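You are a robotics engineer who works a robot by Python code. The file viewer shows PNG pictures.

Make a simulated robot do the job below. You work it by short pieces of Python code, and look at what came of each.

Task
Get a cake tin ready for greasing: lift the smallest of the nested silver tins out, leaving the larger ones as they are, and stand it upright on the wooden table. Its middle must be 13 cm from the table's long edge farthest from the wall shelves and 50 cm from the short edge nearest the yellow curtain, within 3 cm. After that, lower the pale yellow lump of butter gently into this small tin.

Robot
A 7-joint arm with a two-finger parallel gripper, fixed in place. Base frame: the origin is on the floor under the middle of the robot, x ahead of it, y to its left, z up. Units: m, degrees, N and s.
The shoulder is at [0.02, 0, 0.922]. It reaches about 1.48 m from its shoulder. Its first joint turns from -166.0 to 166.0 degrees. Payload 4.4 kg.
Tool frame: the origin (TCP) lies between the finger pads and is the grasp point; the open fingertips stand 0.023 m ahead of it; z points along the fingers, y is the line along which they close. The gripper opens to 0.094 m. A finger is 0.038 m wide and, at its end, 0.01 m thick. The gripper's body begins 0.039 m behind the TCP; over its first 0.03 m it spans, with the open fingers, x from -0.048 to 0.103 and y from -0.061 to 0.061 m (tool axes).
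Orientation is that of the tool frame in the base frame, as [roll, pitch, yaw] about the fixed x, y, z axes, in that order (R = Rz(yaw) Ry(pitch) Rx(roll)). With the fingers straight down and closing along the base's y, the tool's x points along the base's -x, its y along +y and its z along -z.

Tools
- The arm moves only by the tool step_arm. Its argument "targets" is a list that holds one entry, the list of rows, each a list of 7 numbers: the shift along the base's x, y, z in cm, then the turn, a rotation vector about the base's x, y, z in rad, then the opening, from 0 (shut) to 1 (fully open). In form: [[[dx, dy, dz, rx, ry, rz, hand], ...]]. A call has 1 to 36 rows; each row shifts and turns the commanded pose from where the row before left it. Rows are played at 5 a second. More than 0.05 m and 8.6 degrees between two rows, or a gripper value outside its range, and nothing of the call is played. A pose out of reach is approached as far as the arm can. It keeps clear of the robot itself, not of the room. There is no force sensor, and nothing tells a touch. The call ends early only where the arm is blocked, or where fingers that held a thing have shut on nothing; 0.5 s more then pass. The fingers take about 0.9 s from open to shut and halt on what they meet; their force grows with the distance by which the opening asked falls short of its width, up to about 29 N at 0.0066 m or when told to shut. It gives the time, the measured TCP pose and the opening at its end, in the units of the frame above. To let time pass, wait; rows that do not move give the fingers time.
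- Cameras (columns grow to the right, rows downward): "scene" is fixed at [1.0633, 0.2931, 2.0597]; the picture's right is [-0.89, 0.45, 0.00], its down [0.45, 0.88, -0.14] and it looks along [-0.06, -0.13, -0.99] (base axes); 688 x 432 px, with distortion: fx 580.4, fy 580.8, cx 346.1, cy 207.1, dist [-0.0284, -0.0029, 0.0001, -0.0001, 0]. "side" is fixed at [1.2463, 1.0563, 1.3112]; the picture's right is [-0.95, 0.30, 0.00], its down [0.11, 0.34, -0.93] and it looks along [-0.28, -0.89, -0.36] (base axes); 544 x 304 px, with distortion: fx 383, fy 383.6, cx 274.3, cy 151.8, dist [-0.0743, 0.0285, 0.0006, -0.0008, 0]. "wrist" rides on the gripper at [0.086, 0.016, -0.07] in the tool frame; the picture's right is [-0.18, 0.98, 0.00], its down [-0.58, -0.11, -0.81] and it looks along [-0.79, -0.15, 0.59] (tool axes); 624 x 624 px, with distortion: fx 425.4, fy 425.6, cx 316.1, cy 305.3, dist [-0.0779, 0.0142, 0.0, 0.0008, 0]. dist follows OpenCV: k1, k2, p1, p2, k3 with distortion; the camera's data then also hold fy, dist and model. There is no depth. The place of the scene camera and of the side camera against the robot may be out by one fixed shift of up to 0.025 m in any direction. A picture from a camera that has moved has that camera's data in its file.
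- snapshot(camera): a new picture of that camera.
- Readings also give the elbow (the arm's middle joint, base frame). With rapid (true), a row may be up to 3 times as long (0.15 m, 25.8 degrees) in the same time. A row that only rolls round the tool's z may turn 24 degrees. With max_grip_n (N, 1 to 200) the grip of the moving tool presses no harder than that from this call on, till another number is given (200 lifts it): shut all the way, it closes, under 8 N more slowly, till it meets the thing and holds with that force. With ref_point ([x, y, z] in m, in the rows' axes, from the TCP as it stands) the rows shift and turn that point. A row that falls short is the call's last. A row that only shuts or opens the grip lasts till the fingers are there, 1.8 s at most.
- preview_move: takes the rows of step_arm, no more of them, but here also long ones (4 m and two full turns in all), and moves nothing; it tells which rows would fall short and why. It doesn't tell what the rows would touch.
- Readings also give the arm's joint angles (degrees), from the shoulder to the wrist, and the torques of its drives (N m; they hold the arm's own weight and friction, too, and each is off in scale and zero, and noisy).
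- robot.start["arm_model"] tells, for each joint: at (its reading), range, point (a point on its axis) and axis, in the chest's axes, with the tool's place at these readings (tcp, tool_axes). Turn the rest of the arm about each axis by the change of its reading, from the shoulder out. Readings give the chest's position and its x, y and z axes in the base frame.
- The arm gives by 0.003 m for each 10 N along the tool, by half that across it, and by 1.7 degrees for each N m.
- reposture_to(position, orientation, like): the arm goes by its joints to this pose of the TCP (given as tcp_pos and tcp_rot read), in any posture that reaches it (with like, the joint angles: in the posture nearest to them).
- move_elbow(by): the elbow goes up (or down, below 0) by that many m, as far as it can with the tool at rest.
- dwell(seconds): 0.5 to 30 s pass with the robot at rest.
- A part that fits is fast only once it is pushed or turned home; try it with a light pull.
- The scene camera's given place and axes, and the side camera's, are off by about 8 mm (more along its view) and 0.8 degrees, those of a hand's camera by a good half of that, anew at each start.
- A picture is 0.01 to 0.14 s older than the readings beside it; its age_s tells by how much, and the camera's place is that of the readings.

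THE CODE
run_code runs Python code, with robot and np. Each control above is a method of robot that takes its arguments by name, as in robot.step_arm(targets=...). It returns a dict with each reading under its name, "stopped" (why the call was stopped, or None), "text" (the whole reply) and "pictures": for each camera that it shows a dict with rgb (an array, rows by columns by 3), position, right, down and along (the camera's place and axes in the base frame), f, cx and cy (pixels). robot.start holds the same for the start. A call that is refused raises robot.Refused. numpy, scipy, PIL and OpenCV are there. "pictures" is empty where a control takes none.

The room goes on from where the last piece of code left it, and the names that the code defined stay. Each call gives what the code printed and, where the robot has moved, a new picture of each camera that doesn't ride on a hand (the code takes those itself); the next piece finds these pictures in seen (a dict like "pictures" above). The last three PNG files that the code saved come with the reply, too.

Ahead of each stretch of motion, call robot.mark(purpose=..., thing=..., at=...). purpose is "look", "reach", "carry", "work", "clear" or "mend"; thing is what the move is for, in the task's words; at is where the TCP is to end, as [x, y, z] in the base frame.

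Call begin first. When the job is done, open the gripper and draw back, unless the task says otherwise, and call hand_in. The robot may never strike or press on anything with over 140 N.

Request:
begin()

```text
The code runs in /workdir/runs/start0.
clock: 0.0
tcp_pos: [0.5972, 0.1106, 1.1876]
tcp_rot: [-180.0, 0.0, 180.0]
finger_gap: 0.094
joint angles: [-10.8, -10.5, 13.3, 112.8, 0.0, 64.4, 10.8]
joint torques: [-0.18, -31.85, -42.13, -20.61, 0.17, -0.05, -0.07]
elbow: [0.0216, -0.0007, 1.5894]
chest position: [0.0005, 0.0003, 0.9228]
chest axes: [[1.0, 0.0, 0.0], [0.0, 1.0, 0.0], [0.0, 0.0, 1.0]]
at 0 s; pictures: scene, side
```

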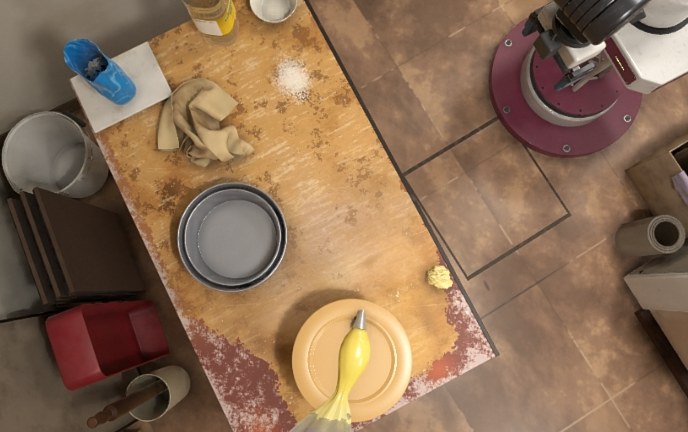

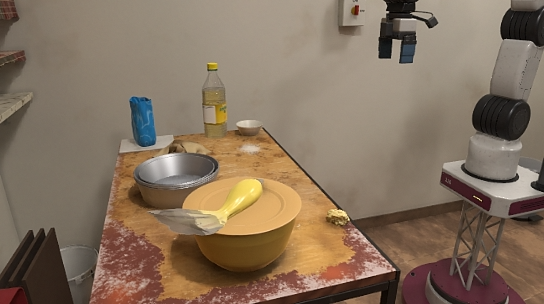

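```python
from PIL import Image
import cv2
print(robot.start.keys())
print(robot.start['text'])
print(robot.start['arm_model'])
P={}
for c in ['scene','side','wrist']:
    r=robot.snapshot(camera=c)
    p=r['pictures'][c]; P[c]=p
    print(c,{k:v for k,v in p.items() if k!='rgb'})
    im=Image.fromarray(p['rgb']); im=im.resize((im.width*2,im.height*2),Image.LANCZOS); im.save(c+'.png')
```

```text
dict_keys(['stopped', 'text', 'clock', 'tcp_pos', 'tcp_rot', 'finger_gap', 'joint angles', 'joint torques', 'elbow', 'chest position', 'chest axes', 'pictures', 'arm_model'])
clock: 0.0
tcp_pos: [0.5972, 0.1106, 1.1876]
tcp_rot: [-180.0, 0.0, 180.0]
finger_gap: 0.094
joint angles: [-10.8, -10.5, 13.3, 112.8, 0.0, 64.4, 10.8]
joint torques: [-0.18, -31.85, -42.13, -20.61, 0.17, -0.05, -0.07]
elbow: [0.0216, -0.0007, 1.5894]
chest position: [0.0005, 0.0003, 0.9228]
chest axes: [[1.0, 0.0, 0.0], [0.0, 1.0, 0.0], [0.0, 0.0, 1.0]]
{'at': [-10.81, -10.46, 13.26, 112.81, 0.0, 64.39, 10.8], 'range': [[-164.0, 164.0], [-84.0, 118.0], [-26.0, 95.0], [2.0, 147.0], [-164.0, 164.0], [-115.0, 115.0], [-172.0, 172.0]], 'point': [[0.02, 0.0, -0.2219], [0.02, 0.0, 0.0], [-0.0403, -0.0115, 0.3324], [0.0239, 0.0008, 0.6676], [0.2216, 0.0385, 0.6254], [0.5974, 0.1103, 0.4421], [0.5975, 0.1103, 0.3721]], 'axis': [[0.0, 0.0, -1.0], [-0.1876, 0.9822, 0.0], [-0.1876, 0.9822, 0.0], [-0.1876, 0.9822, 0.0], [0.8858, 0.1692, -0.4321], [-0.1876, 0.9823, 0.0], [0.0002, 0.0001, -1.0]], 'slides': [False, False, False, False, False, False, False], 'tcp': [0.5975, 0.1103, 0.2651], 'tool_axes': [[-1.0, -0.0001, -0.0002], [-0.0001, 1.0, 0.0001], [0.0002, 0.0001, -1.0]]}
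scene {'position': array([1.0633, 0.2931, 2.0597]), 'right': array([-0.8908,  0.4543,  0.    ]), 'down': array([ 0.4498,  0.882 , -0.1405]), 'along': array([-0.0638, -0.1251, -0.9901]), 'f': 580.4, 'cx': 346.1, 'cy': 207.1, 'fy': 580.8, 'dist': array([-0.0284, -0.0029,  0.0001, -0.0001,  0.    ]), 'model': 'radial', 'age_s': 0.085}
side {'position': array([1.2463, 1.0563, 1.3112]), 'right': array([-0.9534,  0.3017,  0.    ]), 'down': array([ 0.1079,  0.341 , -0.9339]), 'along': array([-0.2817, -0.8903, -0.3577]), 'f': 383.0, 'cx': 274.3, 'cy': 151.8, 'fy': 383.6, 'dist': array([-0.0743,  0.0285,  0.0006, -0.0008,  0.    ]), 'model': 'radial', 'age_s': 0.069}
wrist {'position': array([0.5118, 0.1271, 1.258 ]), 'right': array([1.833e-01, 9.830e-01, 3.000e-04]), 'down': array([ 0.5817, -0.1087,  0.8062]), 'along': array([ 0.7925, -0.1476, -0.5917]), 'f': 425.4, 'cx': 316.1, 'cy': 305.3, 'fy': 425.6, 'dist': array([-0.0779,  0.0142,  0.    ,  0.0008,  0.    ]), 'model': 'radial', 'age_s': 0.038}
at 0 s; pictures: scene.png, side.png, wrist.png
```

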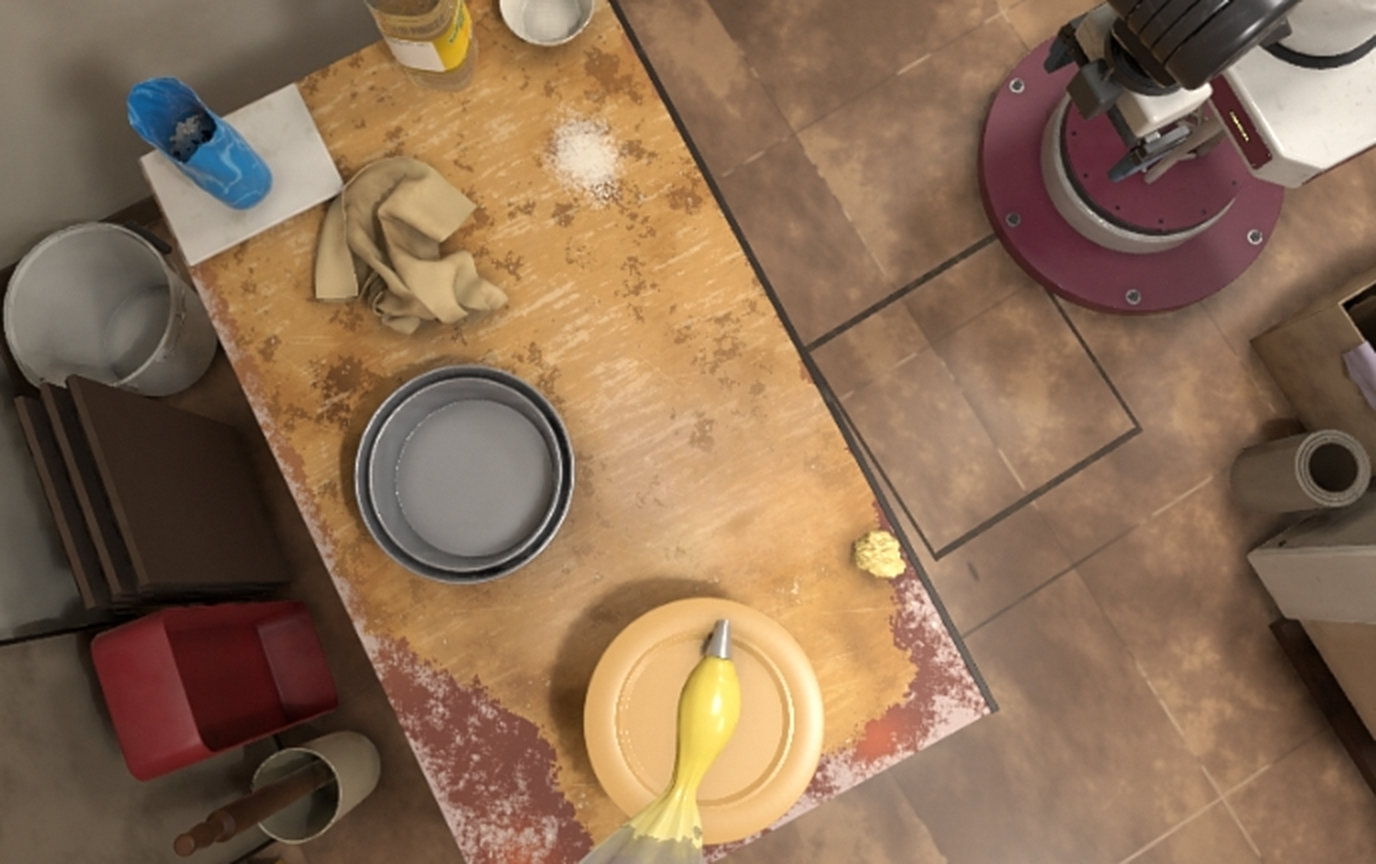

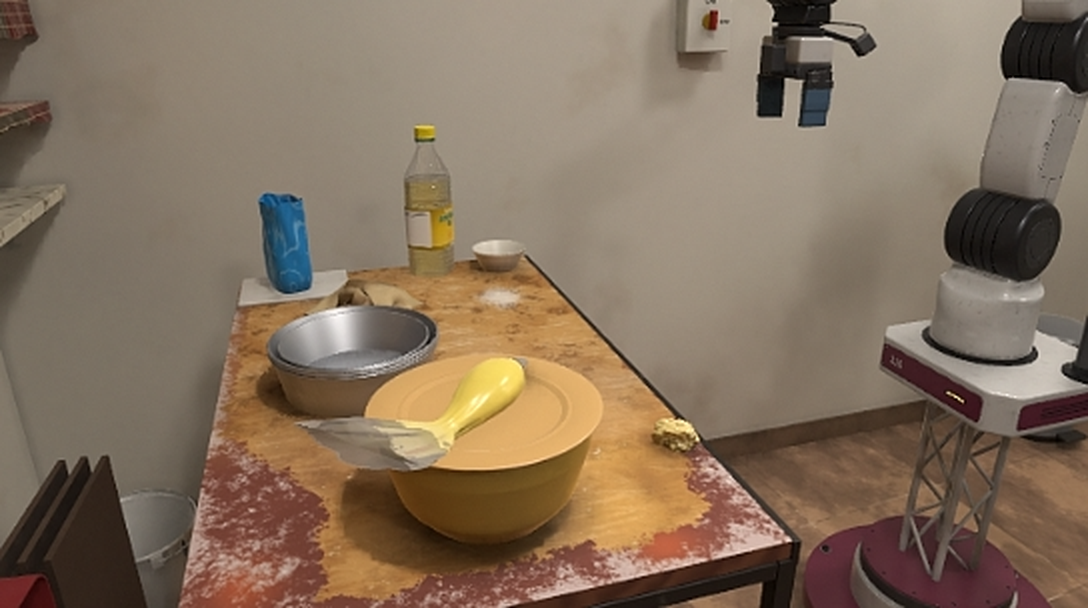

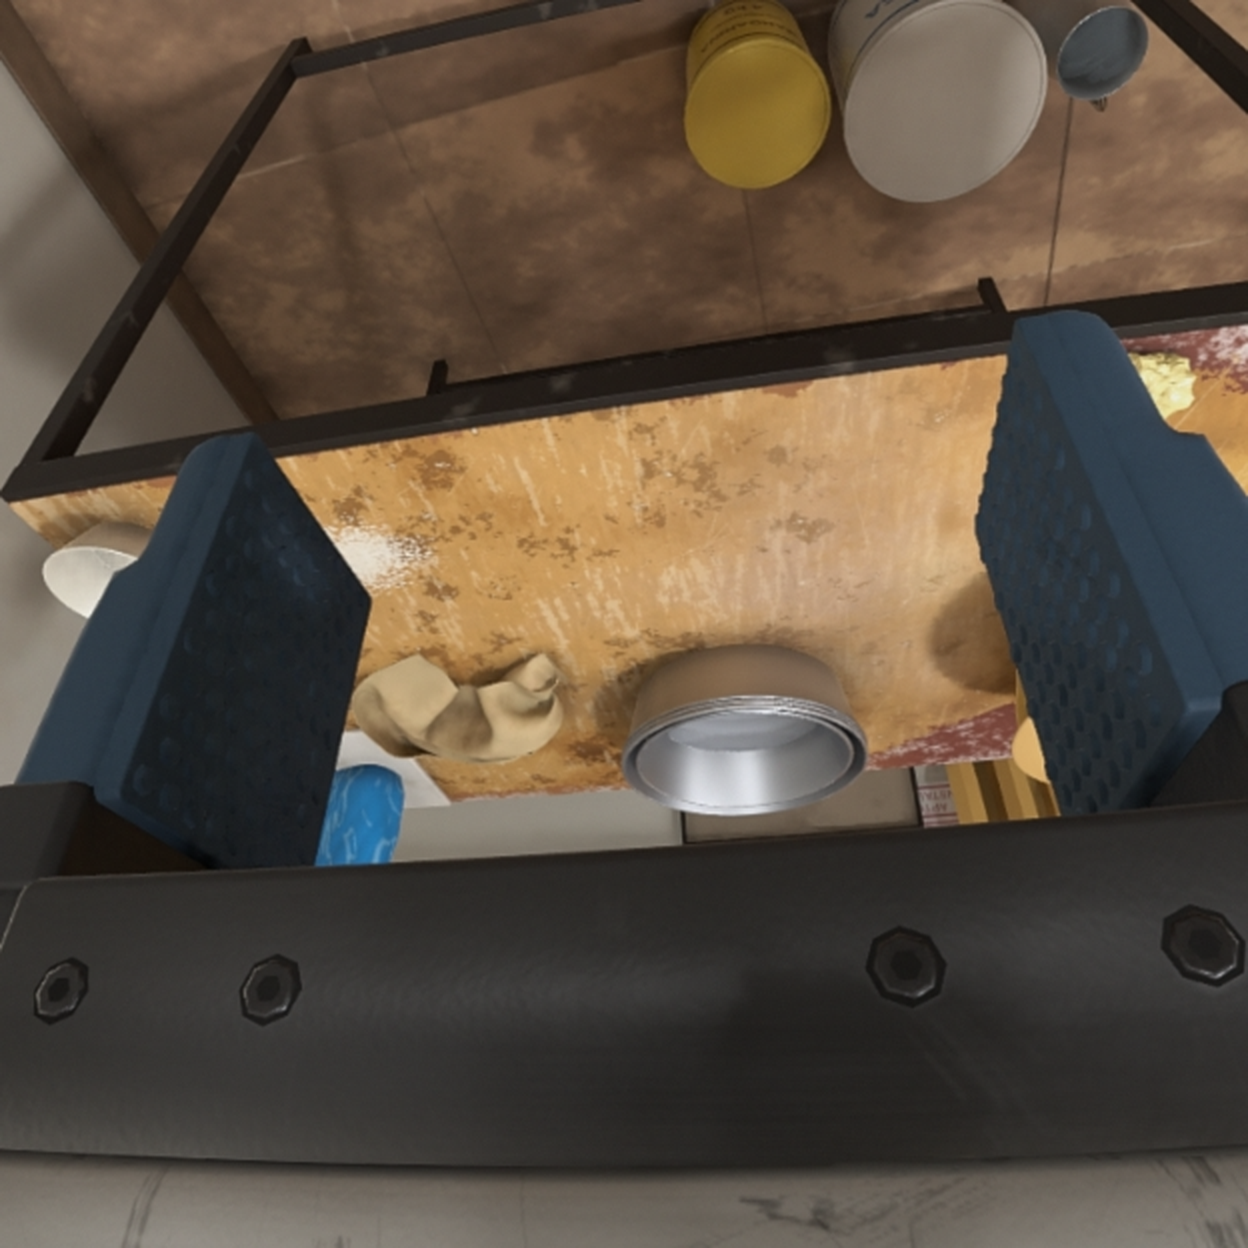

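```python
def crop(p,box,s,name):
    im=Image.fromarray(p['rgb']).crop(box); im=im.resize((im.width*s,im.height*s),Image.BICUBIC); im.save(name)
def ray(p,u,v):
    K=np.array([[p['f'],0,p['cx']],[0,p['fy'],p['cy']],[0,0,1]])
    xy=cv2.undistortPointsIter(np.array([[[u,v]]],float),K,np.array(p['dist'],float),None,None,(3,100,1e-9))[0,0]
    d=xy[0]*np.array(p['right'])+xy[1]*np.array(p['down'])+np.array(p['along'])
    return np.array(p['position']),d/np.linalg.norm(d)
def onz(p,u,v,z):
    o,d=ray(p,u,v); return o+d*(z-o[2])/d[2]
def proj(p,X):
    X=np.atleast_2d(X)-np.array(p['position'])
    R=np.array([p['right'],p['down'],p['along']]); Y=X@R.T
    x=Y[:,0]/Y[:,2]; y=Y[:,1]/Y[:,2]; r2=x*x+y*y
    k1,k2,p1,p2,k3=p['dist']; k=1+k1*r2+k2*r2*r2+k3*r2**3
    xd=x*k+2*p1*x*y+p2*(r2+2*x*x); yd=y*k+p1*(r2+2*y*y)+2*p2*x*y
    return np.stack([xd*p['f']+p['cx'],yd*p['fy']+p['cy']],1)
def tri(*obs):
    A=np.zeros((3,3));b=np.zeros(3);rs=[]
    for p,u,v in obs:
        o,d=ray(p,u,v); M=np.eye(3)-np.outer(d,d); A+=M;b+=M@o; rs.append((o,M))
    X=np.linalg.solve(A,b); return X,[round(float(np.linalg.norm(M@(X-o))),4) for o,M in rs]
crop(P['scene'],(165,170,300,305),8,'a.png')
crop(P['side'],(120,140,230,220),10,'b.png')
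crop(P['wrist'],(290,310,550,440),5,'c.png')
print(tri((P['scene'],497,355),(P['side'],399,270)))
print(tri((P['scene'],440,277),(P['side'],337.5,216),(P['wrist'],580,192)))
print(tri((P['scene'],293,78),(P['side'],250,149),(P['wrist'],184,279)))
print(tri((P['side'],263,127),(P['wrist'],2,249)))
print(ray(P['wrist'],495,395))
```

```text
(array([0.84222181, 0.55677179, 0.83797745]), [0.0058, 0.0058])
(array([0.87704314, 0.36762711, 0.86142448]), [0.0098, 0.0025, 0.0085])
(array([ 0.95605508, -0.16162551,  0.84623717]), [0.0055, 0.0067, 0.0034])
(array([ 0.83991698, -0.38705462,  0.84869762]), [0.0035, 0.0035])
(array([0.5118, 0.1271, 1.258 ]), array([ 0.89814143,  0.22483898, -0.37787486]))
at 0 s; pictures: a.png, b.png, c.png
```

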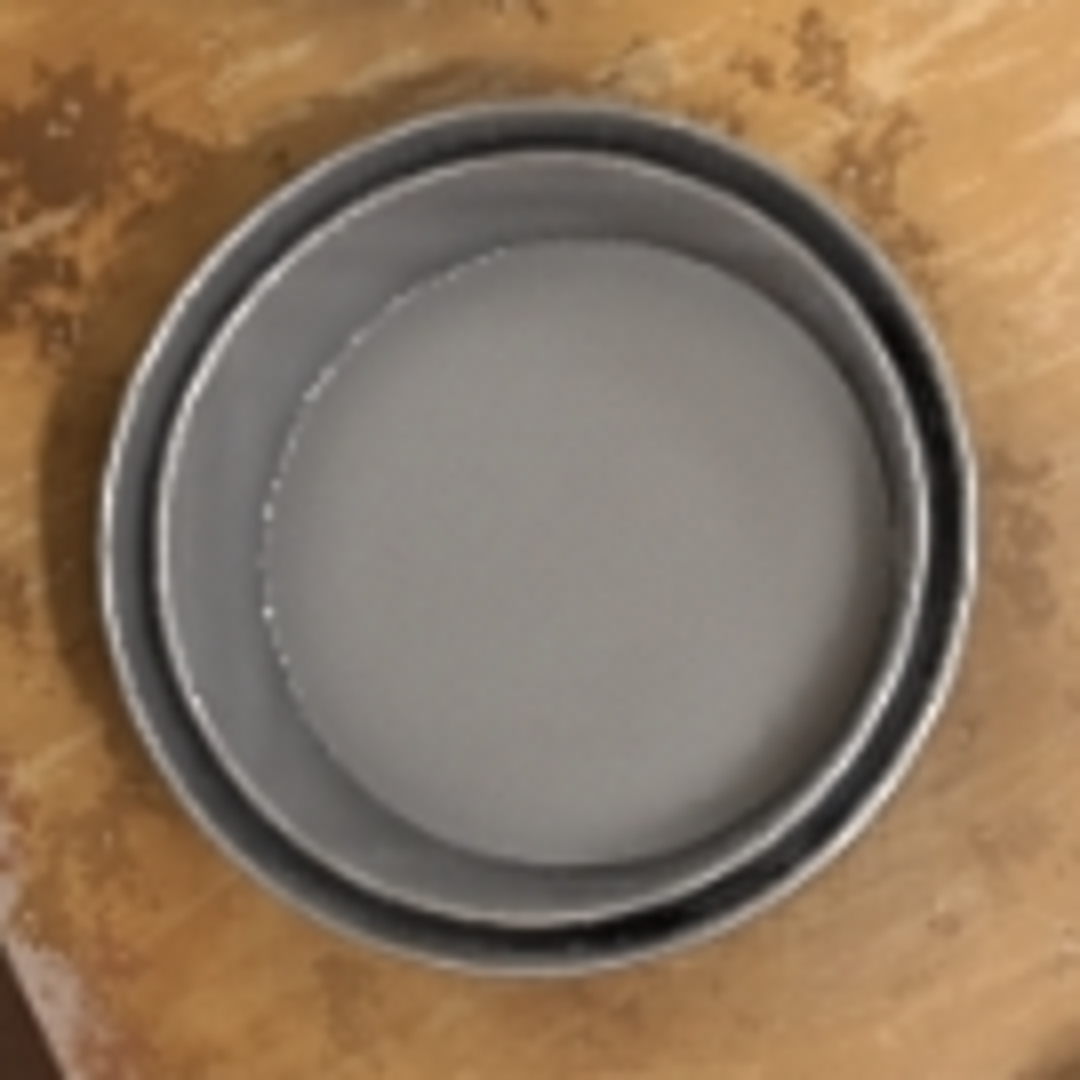

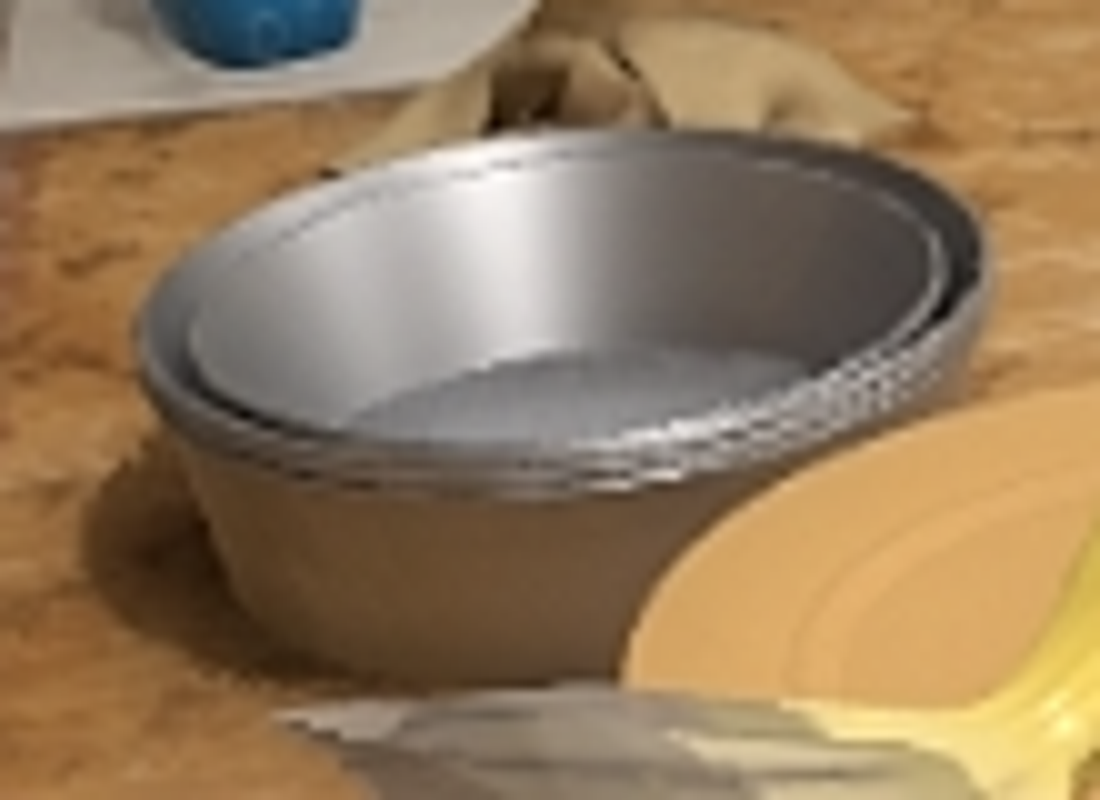

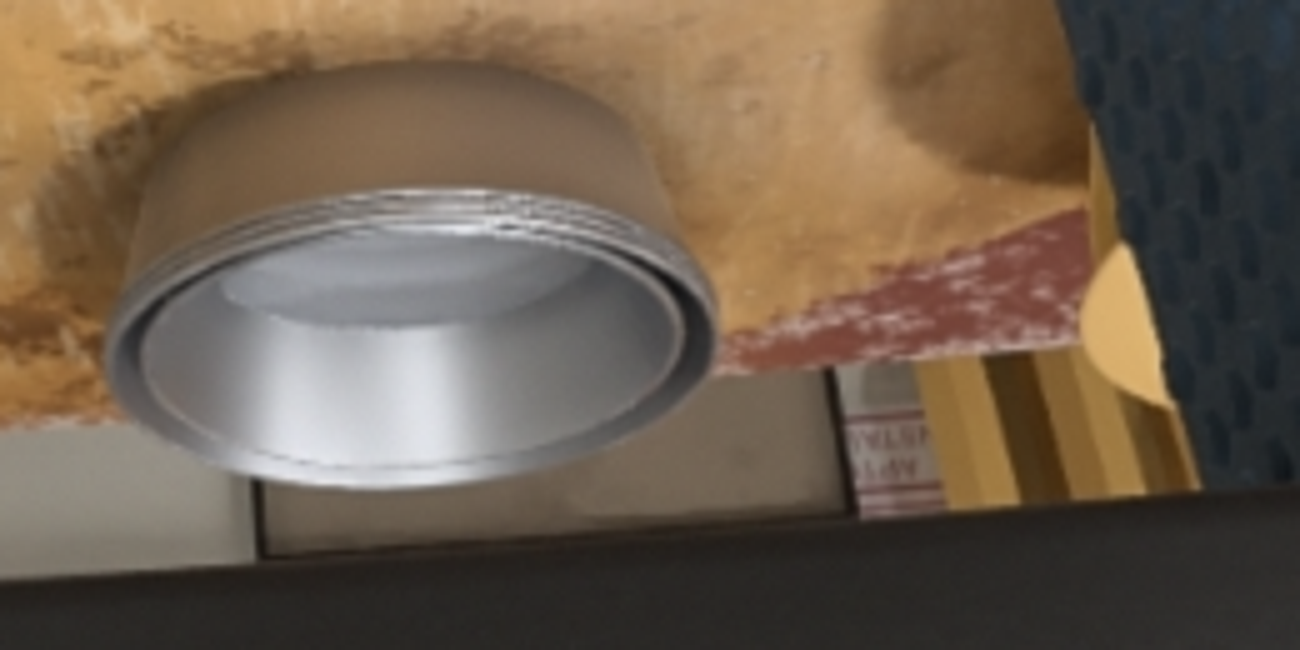

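```python
from scipy.optimize import least_squares
from scipy.ndimage import map_coordinates
from scipy.spatial.transform import Rotation as Rot
def avg(c,n=6):
    ims=[];
    for i in range(n):
        p=robot.snapshot(camera=c)['pictures'][c]; ims.append(p['rgb'].astype(float))
    p=dict(p); print('std',np.std(ims,0).mean()); p['rgb']=np.clip(np.mean(ims,0),0,255).astype(np.uint8); return p
P0={c:avg(c,3) for c in ['scene','side','wrist']}
def un(pts,box,s): return np.array([[(x+.5)/s-.5+box[0],(y+.5)/s-.5+box[1]] for x,y in pts])
def circ(pts):
    pts=np.array(pts)[:,:2]; A=np.c_[2*pts,np.ones(len(pts))]; s=np.linalg.lstsq(A,(pts**2).sum(1),rcond=None)[0]
    r=np.sqrt(s[2]+s[0]**2+s[1]**2); return s[:2],r,np.std(np.linalg.norm(pts-s[:2],axis=1))
g=P0['scene']['rgb'].astype(float)[:,:,2]
def ridge(c,r0,r1):
    out=[]
    for a in np.linspace(0,2*np.pi,72,endpoint=False):
        rr=np.arange(r0,r1,.05); u=c[0]+rr*np.cos(a); v=c[1]+rr*np.sin(a)
        k=np.argmax(map_coordinates(g,[v,u],order=3)); out.append((u[k],v[k]))
    return np.array(out)
cc=un([(541,537)],(165,170),8)[0]
sc_in=ridge(cc,45,50); sc_out=ridge(cc,52,57)
sd_out=un([(143,340),(200,255),(350,175),(600,130),(800,142),(930,185),(985,255),(950,330),(300,455),(500,468),(190,410)],(120,140),10)
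sd_in=un([(192,335),(250,250),(400,185),(560,155),(750,157),(880,195),(940,260),(900,328),(240,402),(400,440)],(120,140),10)
wr_out=un([(110,362),(150,425),(260,475),(400,486),(550,461),(660,410),(716,335),(680,270),(180,276),(130,318)],(290,310),5)
wr_in=un([(143,358),(180,415),(280,458),(400,466),(530,447),(630,405),(682,335),(650,278),(200,283),(560,238)],(290,310),5)
for z in [0.90,0.91,0.92,0.93]:
    print(z)
    for n,p,pts in [('sc_in','scene',sc_in),('sc_out','scene',sc_out),('sd_in','side',sd_in),('sd_out','side',sd_out),('wr_in','wrist',wr_in),('wr_out','wrist',wr_out)]:
        c,r,e=circ([onz(P0[p],u,v,z) for u,v in pts]); print('  ',n,c.round(4),round(r,4),round(e,4))
sc_bot=un([(268,560),(310,400),(400,298),(500,252),(600,238),(750,285),(860,400),(893,540),(840,720),(700,838),(580,866),(430,830),(300,690)],(165,170),8)
for z in [0.85,0.86,0.87]: print(z,circ([onz(P0['scene'],u,v,z) for u,v in sc_bot]))
crop(P0['side'],(360,0,450,75),12,'a.png')
crop(P0['scene'],(500,0,640,110),8,'b.png')
im=(255*(P0['wrist']['rgb']/255.)**.55).astype(np.uint8); Image.fromarray(im).crop((0,130,624,460)).resize((1872,990),Image.BICUBIC).save('c.png')
```

```text
std 0.5549249764172063
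std 0.5558849875456258
std 3.2091496565546094
0.9
   sc_in [1.2188 0.0953] 0.0955 0.0002
   sc_out [1.2192 0.0947] 0.109 0.0002
   sd_in [1.2124 0.07  ] 0.0991 0.0006
   sd_out [1.212 0.068] 0.1133 0.0018
   wr_in [1.2489 0.0965] 0.1009 0.0006
   wr_out [1.2552 0.0959] 0.114 0.0014
0.91
   sc_in [1.2174 0.097 ] 0.0946 0.0002
   sc_out [1.2178 0.0964] 0.108 0.0002
   sd_in [1.2133 0.094 ] 0.0967 0.0006
   sd_out [1.2128 0.092 ] 0.1105 0.0017
   wr_in [1.2283 0.0974] 0.0981 0.0006
   wr_out [1.2344 0.0967] 0.1108 0.0013
0.92
   sc_in [1.2161 0.0987] 0.0938 0.0002
   sc_out [1.2165 0.0981] 0.1071 0.0002
   sd_in [1.2141 0.118 ] 0.0943 0.0006
   sd_out [1.2136 0.116 ] 0.1078 0.0017
   wr_in [1.2077 0.0983] 0.0952 0.0006
   wr_out [1.2136 0.0976] 0.1076 0.0013
0.93
   sc_in [1.2148 0.1004] 0.093 0.0002
   sc_out [1.2151 0.0998] 0.1062 0.0002
   sd_in [1.2149 0.142 ] 0.0919 0.0006
   sd_out [1.2145 0.1401] 0.105 0.0016
   wr_in [1.1871 0.0991] 0.0924 0.0005
   wr_out [1.1929 0.0985] 0.1044 0.0012
0.85 (array([1.21806918, 0.09505818]), np.float64(0.08200165028559601), np.float64(0.0003317037328241854))
0.86 (array([1.21678977, 0.0966953 ]), np.float64(0.08132378263008941), np.float64(0.00032896169981751005))
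0.87 (array([1.21551037, 0.09833241]), np.float64(0.08064591497457348), np.float64(0.0003262196668107323))
at 0 s; pictures: a.png, b.png, c.png
```

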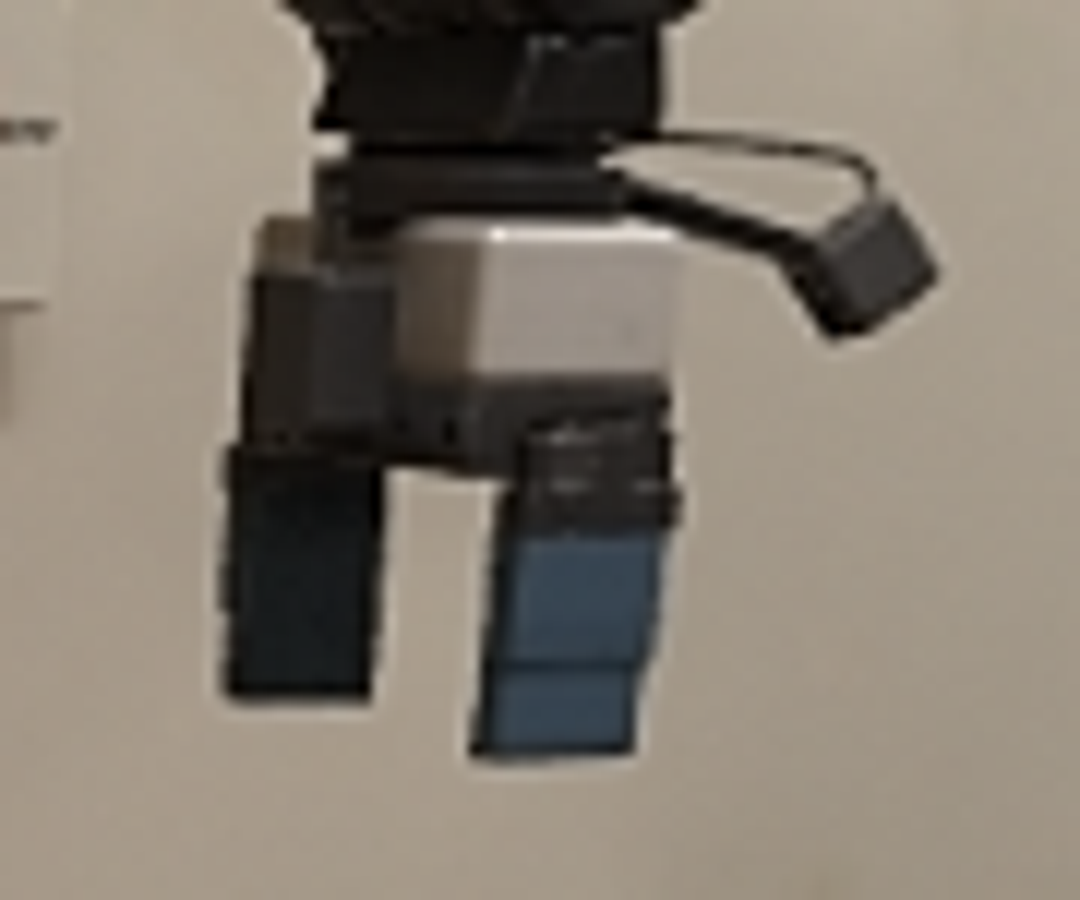

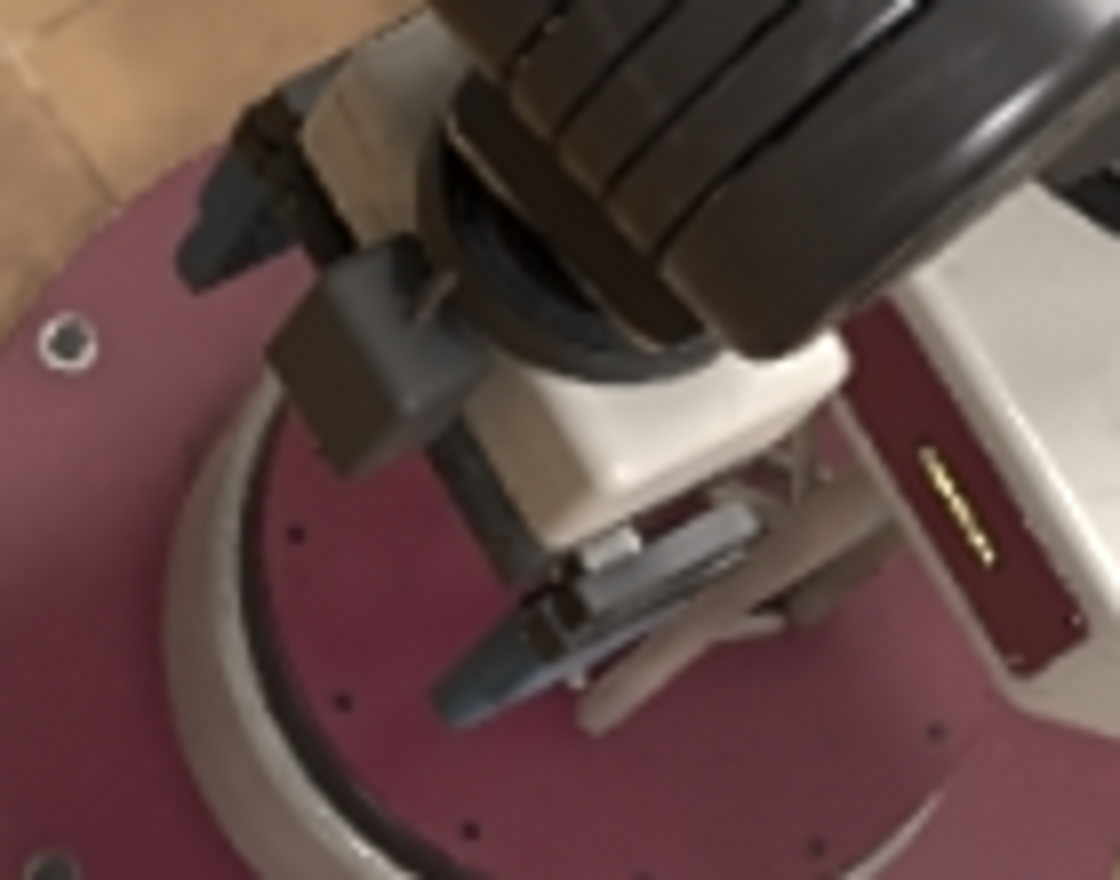

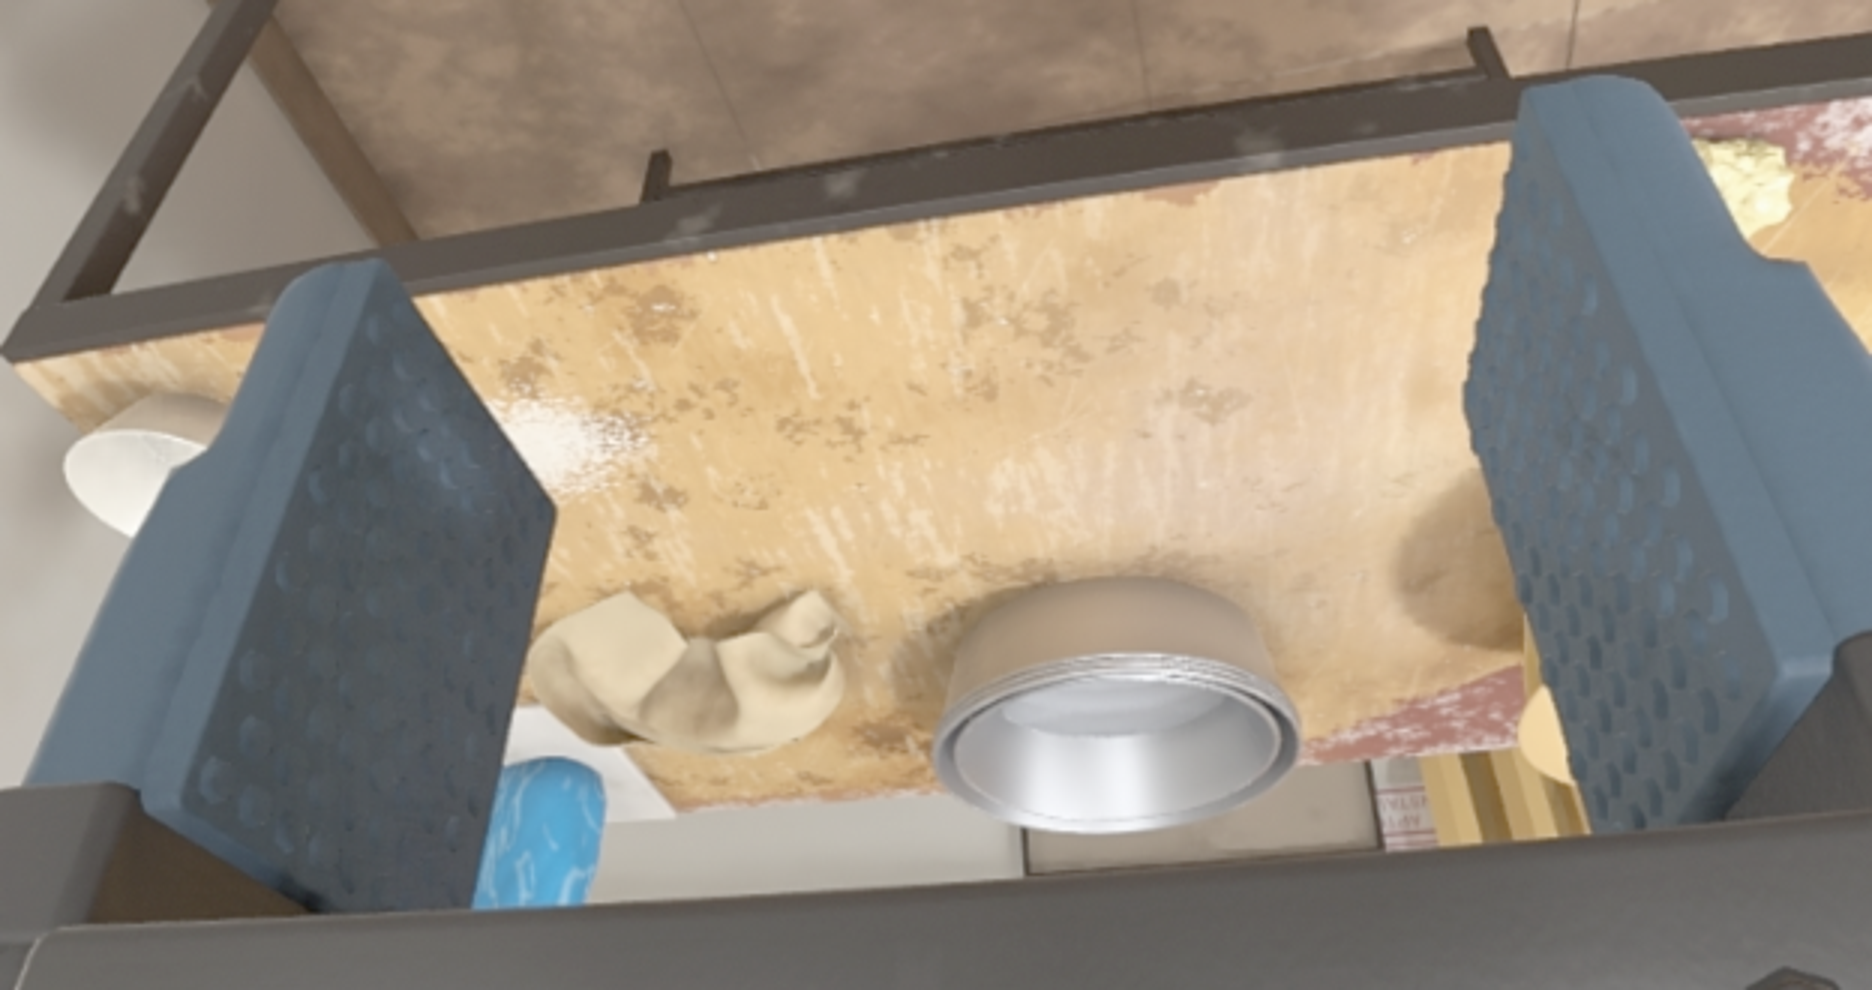

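```python
def Rt(r): return Rot.from_euler('xyz',r['tcp_rot'],degrees=True).as_matrix()
S=robot.start
R0=Rt(S); t0=np.array(S['tcp_pos'])
w=P0['wrist']
camT=dict(w); 
camT['position']=R0.T@(w['position']-t0)
for k in ['right','down','along']: camT[k]=R0.T@w[k]
print({k:camT[k] for k in ['position','right','down','along']})
def adj(p,d):
    q=dict(p); q['position']=np.array(p['position'])+d[:3]; R=Rot.from_rotvec(d[3:6]).as_matrix()
    for k in ['right','down','along']: q[k]=R@np.array(p[k])
    return q
fp=un([(383,260),(556,510),(180,818),(1523,92),(1464,405),(1785,675)],(0,130),3)
def fpts(x,g=0.047): return np.array([[x[0],-g,.023],[-x[0],-g,.023],[x[1],-g,x[2]],[x[0],g,.023],[-x[0],g,.023],[x[1],g,x[2]]])
def res(x):
    return np.r_[(proj(adj(camT,x),fpts(x[6:]))-fp).ravel(),x[:3]/.004,x[3:6]/.006]
s=least_squares(res,np.r_[np.zeros(6),.016,.019,-.025]); print(s.x.round(4),s.fun.round(1))
cT=adj(camT,s.x)
def onx(p,u,v,x):
    o,d=ray(p,u,v); return o+d*(x-o[0])/d[0]
for pt in [(1523,92),(1560,80),(1600,75),(1640,84),(1668,108),(1745,235),(1765,258),(1805,263),(1870,350),(383,260),(330,262),(300,275),(280,298),(222,432),(175,468),(25,785)]:
    u,v=un([pt],(0,130),3)[0]; print(pt,onx(cT,u,v,s.x[6]).round(4),onx(cT,u,v,s.x[7]).round(4))
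# table edges
zt=0.845
for pt in [(497,355),(491,356),(400,403),(305,0),(309,0),(95,135),(232,430),(150,41),(440,277)]:
    print(pt,onz(P0['scene'],*pt,zt).round(4))
crop(P0['scene'],(400,245,520,385),8,'a.png')
crop(P0['side'],(310,190,410,290),10,'b.png')
print(robot.preview_move(targets=[[[61.8,10,-19,-0.21,0,0,0.3]]])['text'])
```

```text
{'position': array([ 0.0854,  0.0165, -0.0704]), 'right': array([-1.833e-01,  9.830e-01, -3.000e-04]), 'down': array([-0.5817, -0.1087, -0.8062]), 'along': array([-0.7925, -0.1476,  0.5917])}
[-0.004  -0.0024  0.0107 -0.0034  0.0024 -0.0023  0.0181  0.0178 -0.0278] [ 0.   0.9  0.3  0.3  0.  -1.   0.  -0.7 -0.7 -0.5  0.2  0.8 -1.  -0.6
  2.7 -0.6  0.4 -0.4]
(1523, 92) [0.0181 0.0469 0.0228] [0.0178 0.0471 0.0231]
(1560, 80) [0.0181 0.0499 0.0236] [0.0178 0.0501 0.024 ]
(1600, 75) [0.0181 0.0529 0.0236] [0.0178 0.0531 0.024 ]
(1640, 84) [0.0181 0.0553 0.0219] [0.0178 0.0555 0.0222]
(1668, 108) [0.0181 0.0563 0.0187] [0.0178 0.0565 0.019 ]
(1745, 235) [0.0181 0.0566 0.0047] [0.0178 0.0568 0.0049]
(1765, 258) [0.0181 0.057  0.0023] [0.0178 0.0572 0.0026]
(1805, 263) [0.0181 0.0592 0.0014] [0.0178 0.0594 0.0017]
(1870, 350) [ 0.0181  0.06   -0.0065] [ 0.0178  0.0602 -0.0063]
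(383, 260) [ 0.0181 -0.0471  0.0234] [ 0.0178 -0.0474  0.0237]
(330, 262) [ 0.0181 -0.0527  0.0244] [ 0.0178 -0.0529  0.0247]
(300, 275) [ 0.0181 -0.0553  0.0233] [ 0.0178 -0.0556  0.0236]
(280, 298) [ 0.0181 -0.0563  0.0206] [ 0.0178 -0.0566  0.021 ]
(222, 432) [ 0.0181 -0.0562  0.0053] [ 0.0178 -0.0565  0.0056]
(175, 468) [ 0.0181 -0.0593  0.0021] [ 0.0178 -0.0596  0.0024]
(25, 785) [ 0.0181 -0.0602 -0.025 ] [ 0.0178 -0.0606 -0.0248]
(497, 355) [0.8486 0.5523 0.845 ]
(491, 356) [0.8606 0.5484 0.845 ]
(400, 403) [1.0696 0.5457 0.845 ]
(305, 0) [ 0.8546 -0.3184  0.845 ]
(309, 0) [ 0.8466 -0.3143  0.845 ]
(95, 135) [ 1.3976 -0.2477  0.845 ]
(232, 430) [1.3957 0.439  0.845 ]
(150, 41) [ 1.2034 -0.3889  0.845 ]
(440, 277) [0.8777 0.3591 0.845 ]
every row is in reach
at 0 s; pictures: scene, side, a.png, b.png
```

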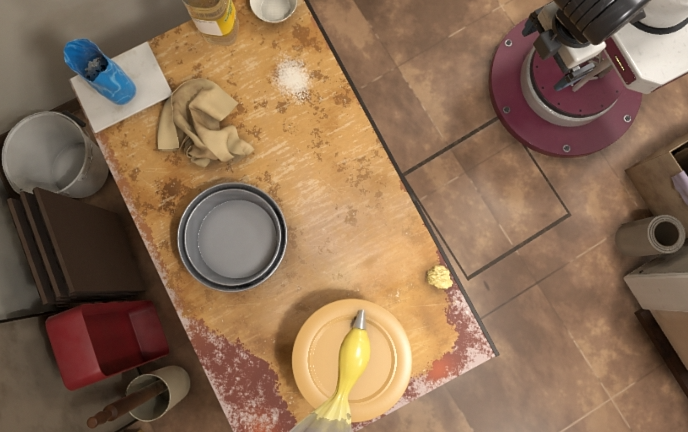

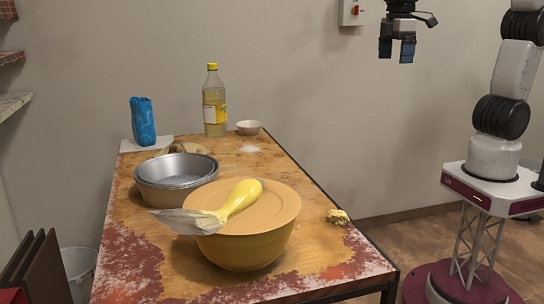

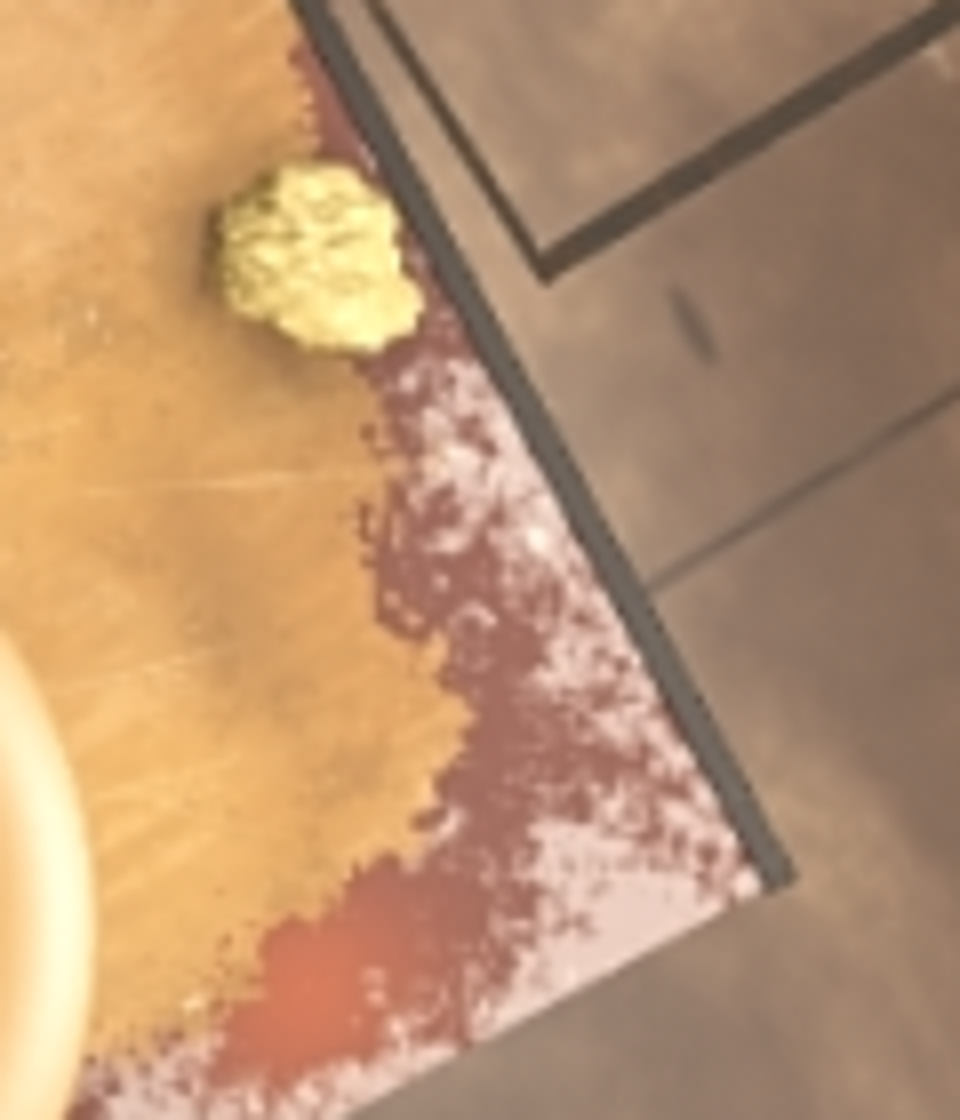

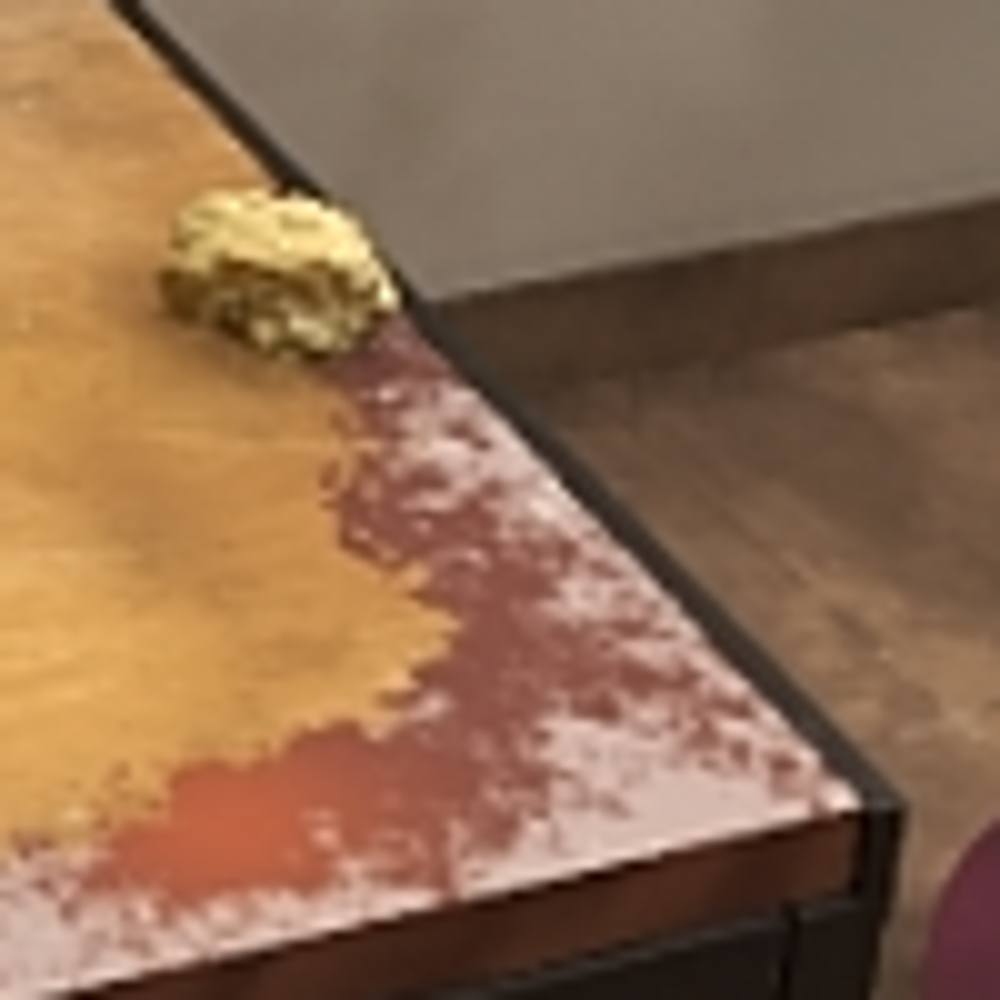

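```python
cmd={'p':t0.copy(),'R':Rot.from_matrix(R0),'h':1.0}
Rdown=Rot.from_matrix(R0)
def mkrows(path):
    rows=[];p=cmd['p'];R=cmd['R']
    for q,Q,h in path:
        rows.append([float(v) for v in np.r_[(q-p)*100,(Q*R.inv()).as_rotvec(),h]]); p=q;R=Q
    return rows
def ease(n):
    t=np.arange(1,n+1)/n; return .5-.5*np.cos(np.pi*t)
def line(p,R=None,h=None,n=10):
    p=np.array(p,float); R=cmd['R'] if R is None else R; h=cmd['h'] if h is None else h
    rv=(R*cmd['R'].inv()).as_rotvec()
    return [(cmd['p']+(p-cmd['p'])*s,Rot.from_rotvec(rv*s)*cmd['R'],float(np.clip(cmd['h']+(h-cmd['h'])*s,0,1))) for s in ease(n)]
LOG=[]
def play(path,**kw):
    r=robot.step_arm(targets=[mkrows(path)],**kw)
    cmd['p'],cmd['R'],cmd['h']=path[-1]
    print(r['text']); print('stopped',r['stopped'],'cmd',cmd['p'].round(4)); LOG.append(r); return r
V=[dict(r=S,**P0)]
def look(r):
    v=dict(r=r,**{c:avg(c,2) for c in ['scene','side','wrist']}); V.append(v)
    crop(v['wrist'],(0,0,624,624),2,'w.png'); return v
Rg=Rot.from_euler('x',-12,degrees=True)*Rdown
tgt=[1.215,0.194,0.99]
robot.mark(purpose='reach',thing='smallest silver tin',at=tgt)
r=play(line(tgt,Rg,0.32,n=22))
v=look(r)
```

```text
clock: 5.0
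tcp_pos: [1.2157, 0.1939, 0.9888]
tcp_rot: [-168.2, -0.1, -179.9]
finger_gap: 0.0308
joint angles: [-10.9, 56.1, 3.4, 42.3, -11.8, 80.8, 13.0]
joint torques: [-0.56, -109.63, -72.6, -20.83, -0.2, -0.02, 0.01]
elbow: [0.6087, 0.113, 1.2385]
joints allow a turn about the tool's z of: [160.0, -180.0]
chest position: [0.0005, 0.0003, 0.9228]
chest axes: [[1.0, 0.0, 0.0], [0.0, 1.0, 0.0], [0.0, 0.0, 1.0]]
stopped None cmd [1.215 0.194 0.99 ]
std 0.41181946238874534
std 0.4140665312177503
std 1.4021237398641244
at 5 s; pictures: scene, side, w.png
```

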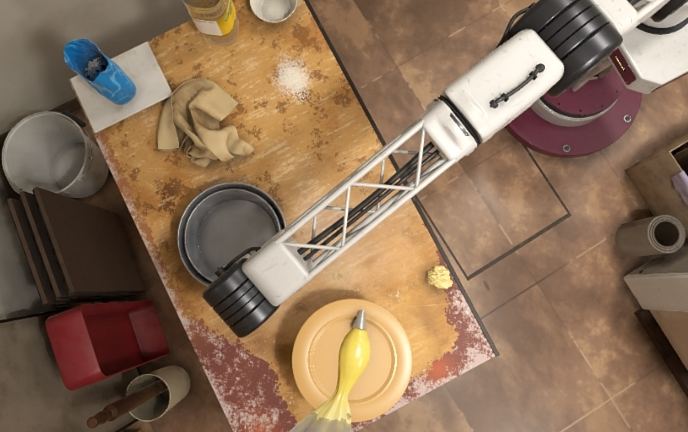

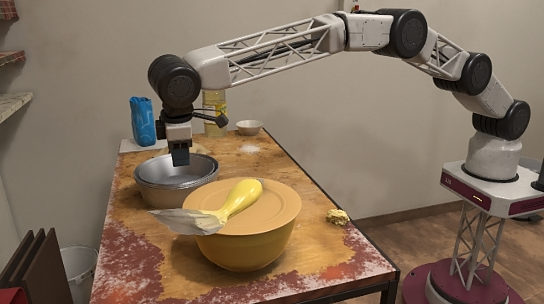

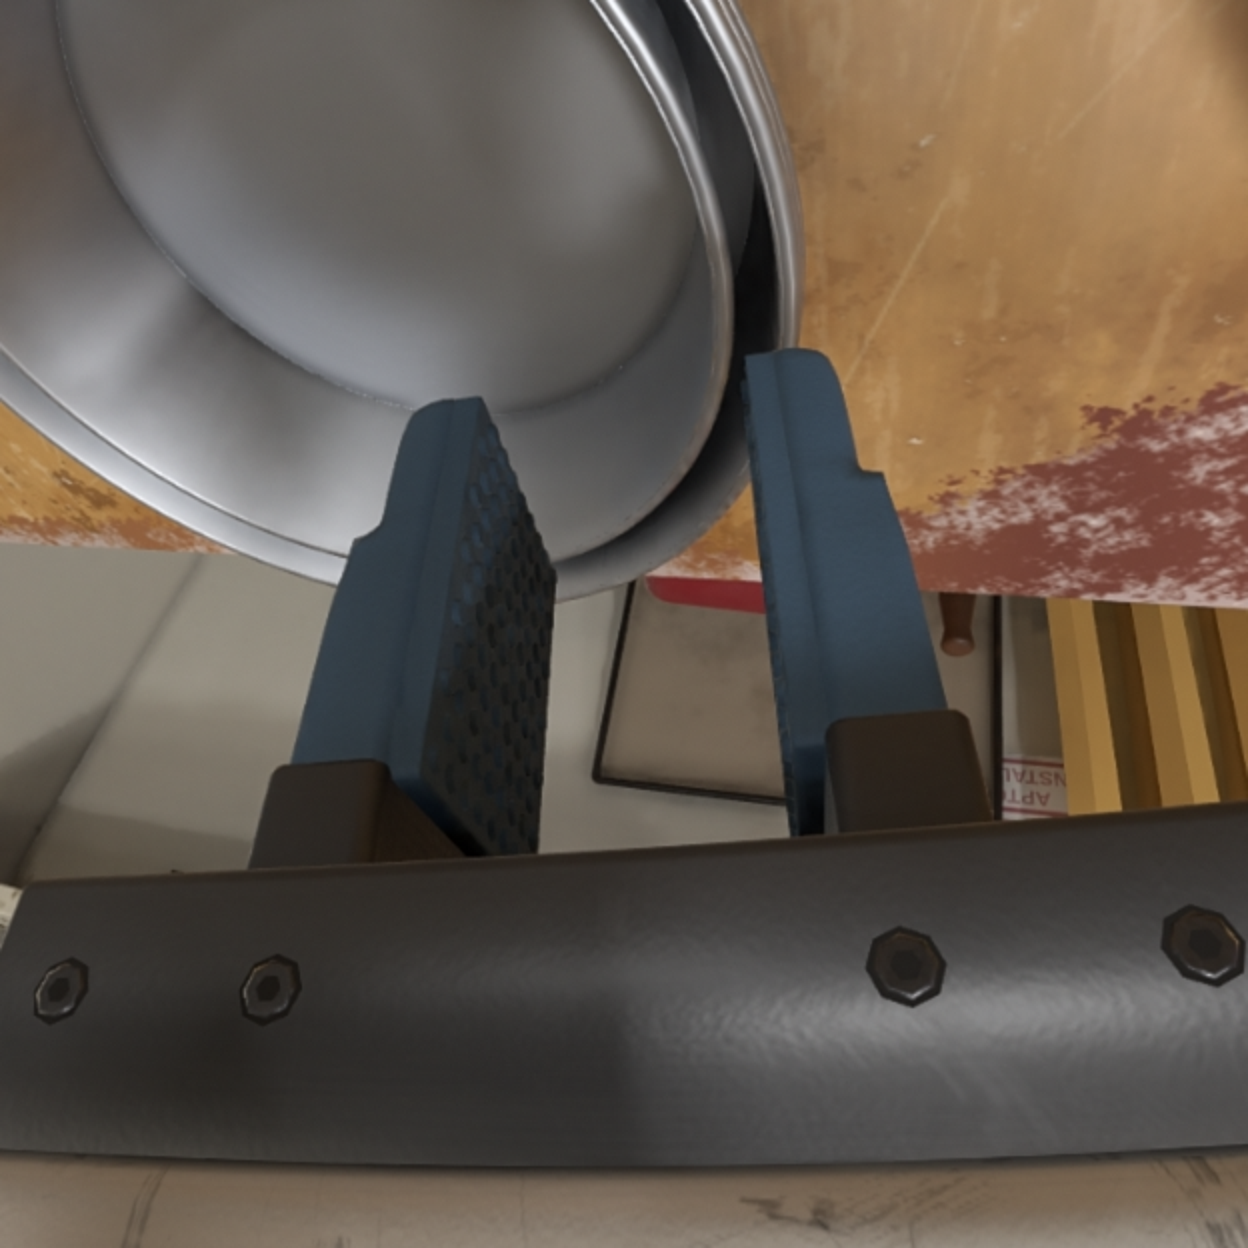

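```python
v1=V[1]
def toTool(v):
    w=v['wrist'];R=Rt(v['r']);t=np.array(v['r']['tcp_pos']);q=dict(w)
    q['position']=R.T@(w['position']-t)
    for k in ['right','down','along']: q[k]=R.T@w[k]
    return q
print({k:toTool(v1)[k].round(4) for k in ['position','right','down','along']})
fp1=un([(482,397),(556,572),(418,781),(746,356),(793,752)],(0,0),2)
def res(x):
    c=adj(camT,x)
    return np.r_[(proj(c,fpts(x[6:]))-fp).ravel(),(proj(c,fpts(x[6:],x[9])[[0,1,2,3,5]])-fp1).ravel(),x[:3]/.006,x[3:6]/.006,(x[9]-.0154)/.0005]
s=least_squares(res,np.r_[np.zeros(6),.016,.019,-.025,.0154]); print(s.x.round(4),s.fun.round(1))
dW=s.x[:6]; cT=adj(camT,dW)
def wcam(v,c=None):
    c=cT if c is None else c
    R=Rt(v['r']);t=np.array(v['r']['tcp_pos']);q=dict(v['wrist'])
    q['position']=R@c['position']+t
    for k in ['right','down','along']: q[k]=R@c[k]
    return q
crop(v1['wrist'],(270,0,430,200),6,'a.png')
crop(v1['wrist'],(0,150,400,320),4,'b.png')
crop(v1['side'],(125,110,235,200),10,'c.png')
```

```text
{'position': array([ 0.0865,  0.017 , -0.0697]), 'right': array([-1.853e-01,  9.827e-01, -2.000e-04]), 'down': array([-0.5813, -0.1098, -0.8062]), 'along': array([-0.7923, -0.1493,  0.5915])}
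[-0.0041 -0.0018  0.0108  0.0001  0.0009  0.0006  0.0179  0.0178 -0.028
  0.0161] [ 0.3  0.7  0.3 -0.7 -0.8 -1.2  0.  -1.  -0.3 -1.4 -0.1  1.6 -0.3  0.1
 -0.2  2.1  1.   0.1 -0.8  0.5  0.5 -0.8 -0.7 -0.3  1.8  0.   0.2  0.1
  1.4]
at 5 s; pictures: a.png, b.png, c.png
```

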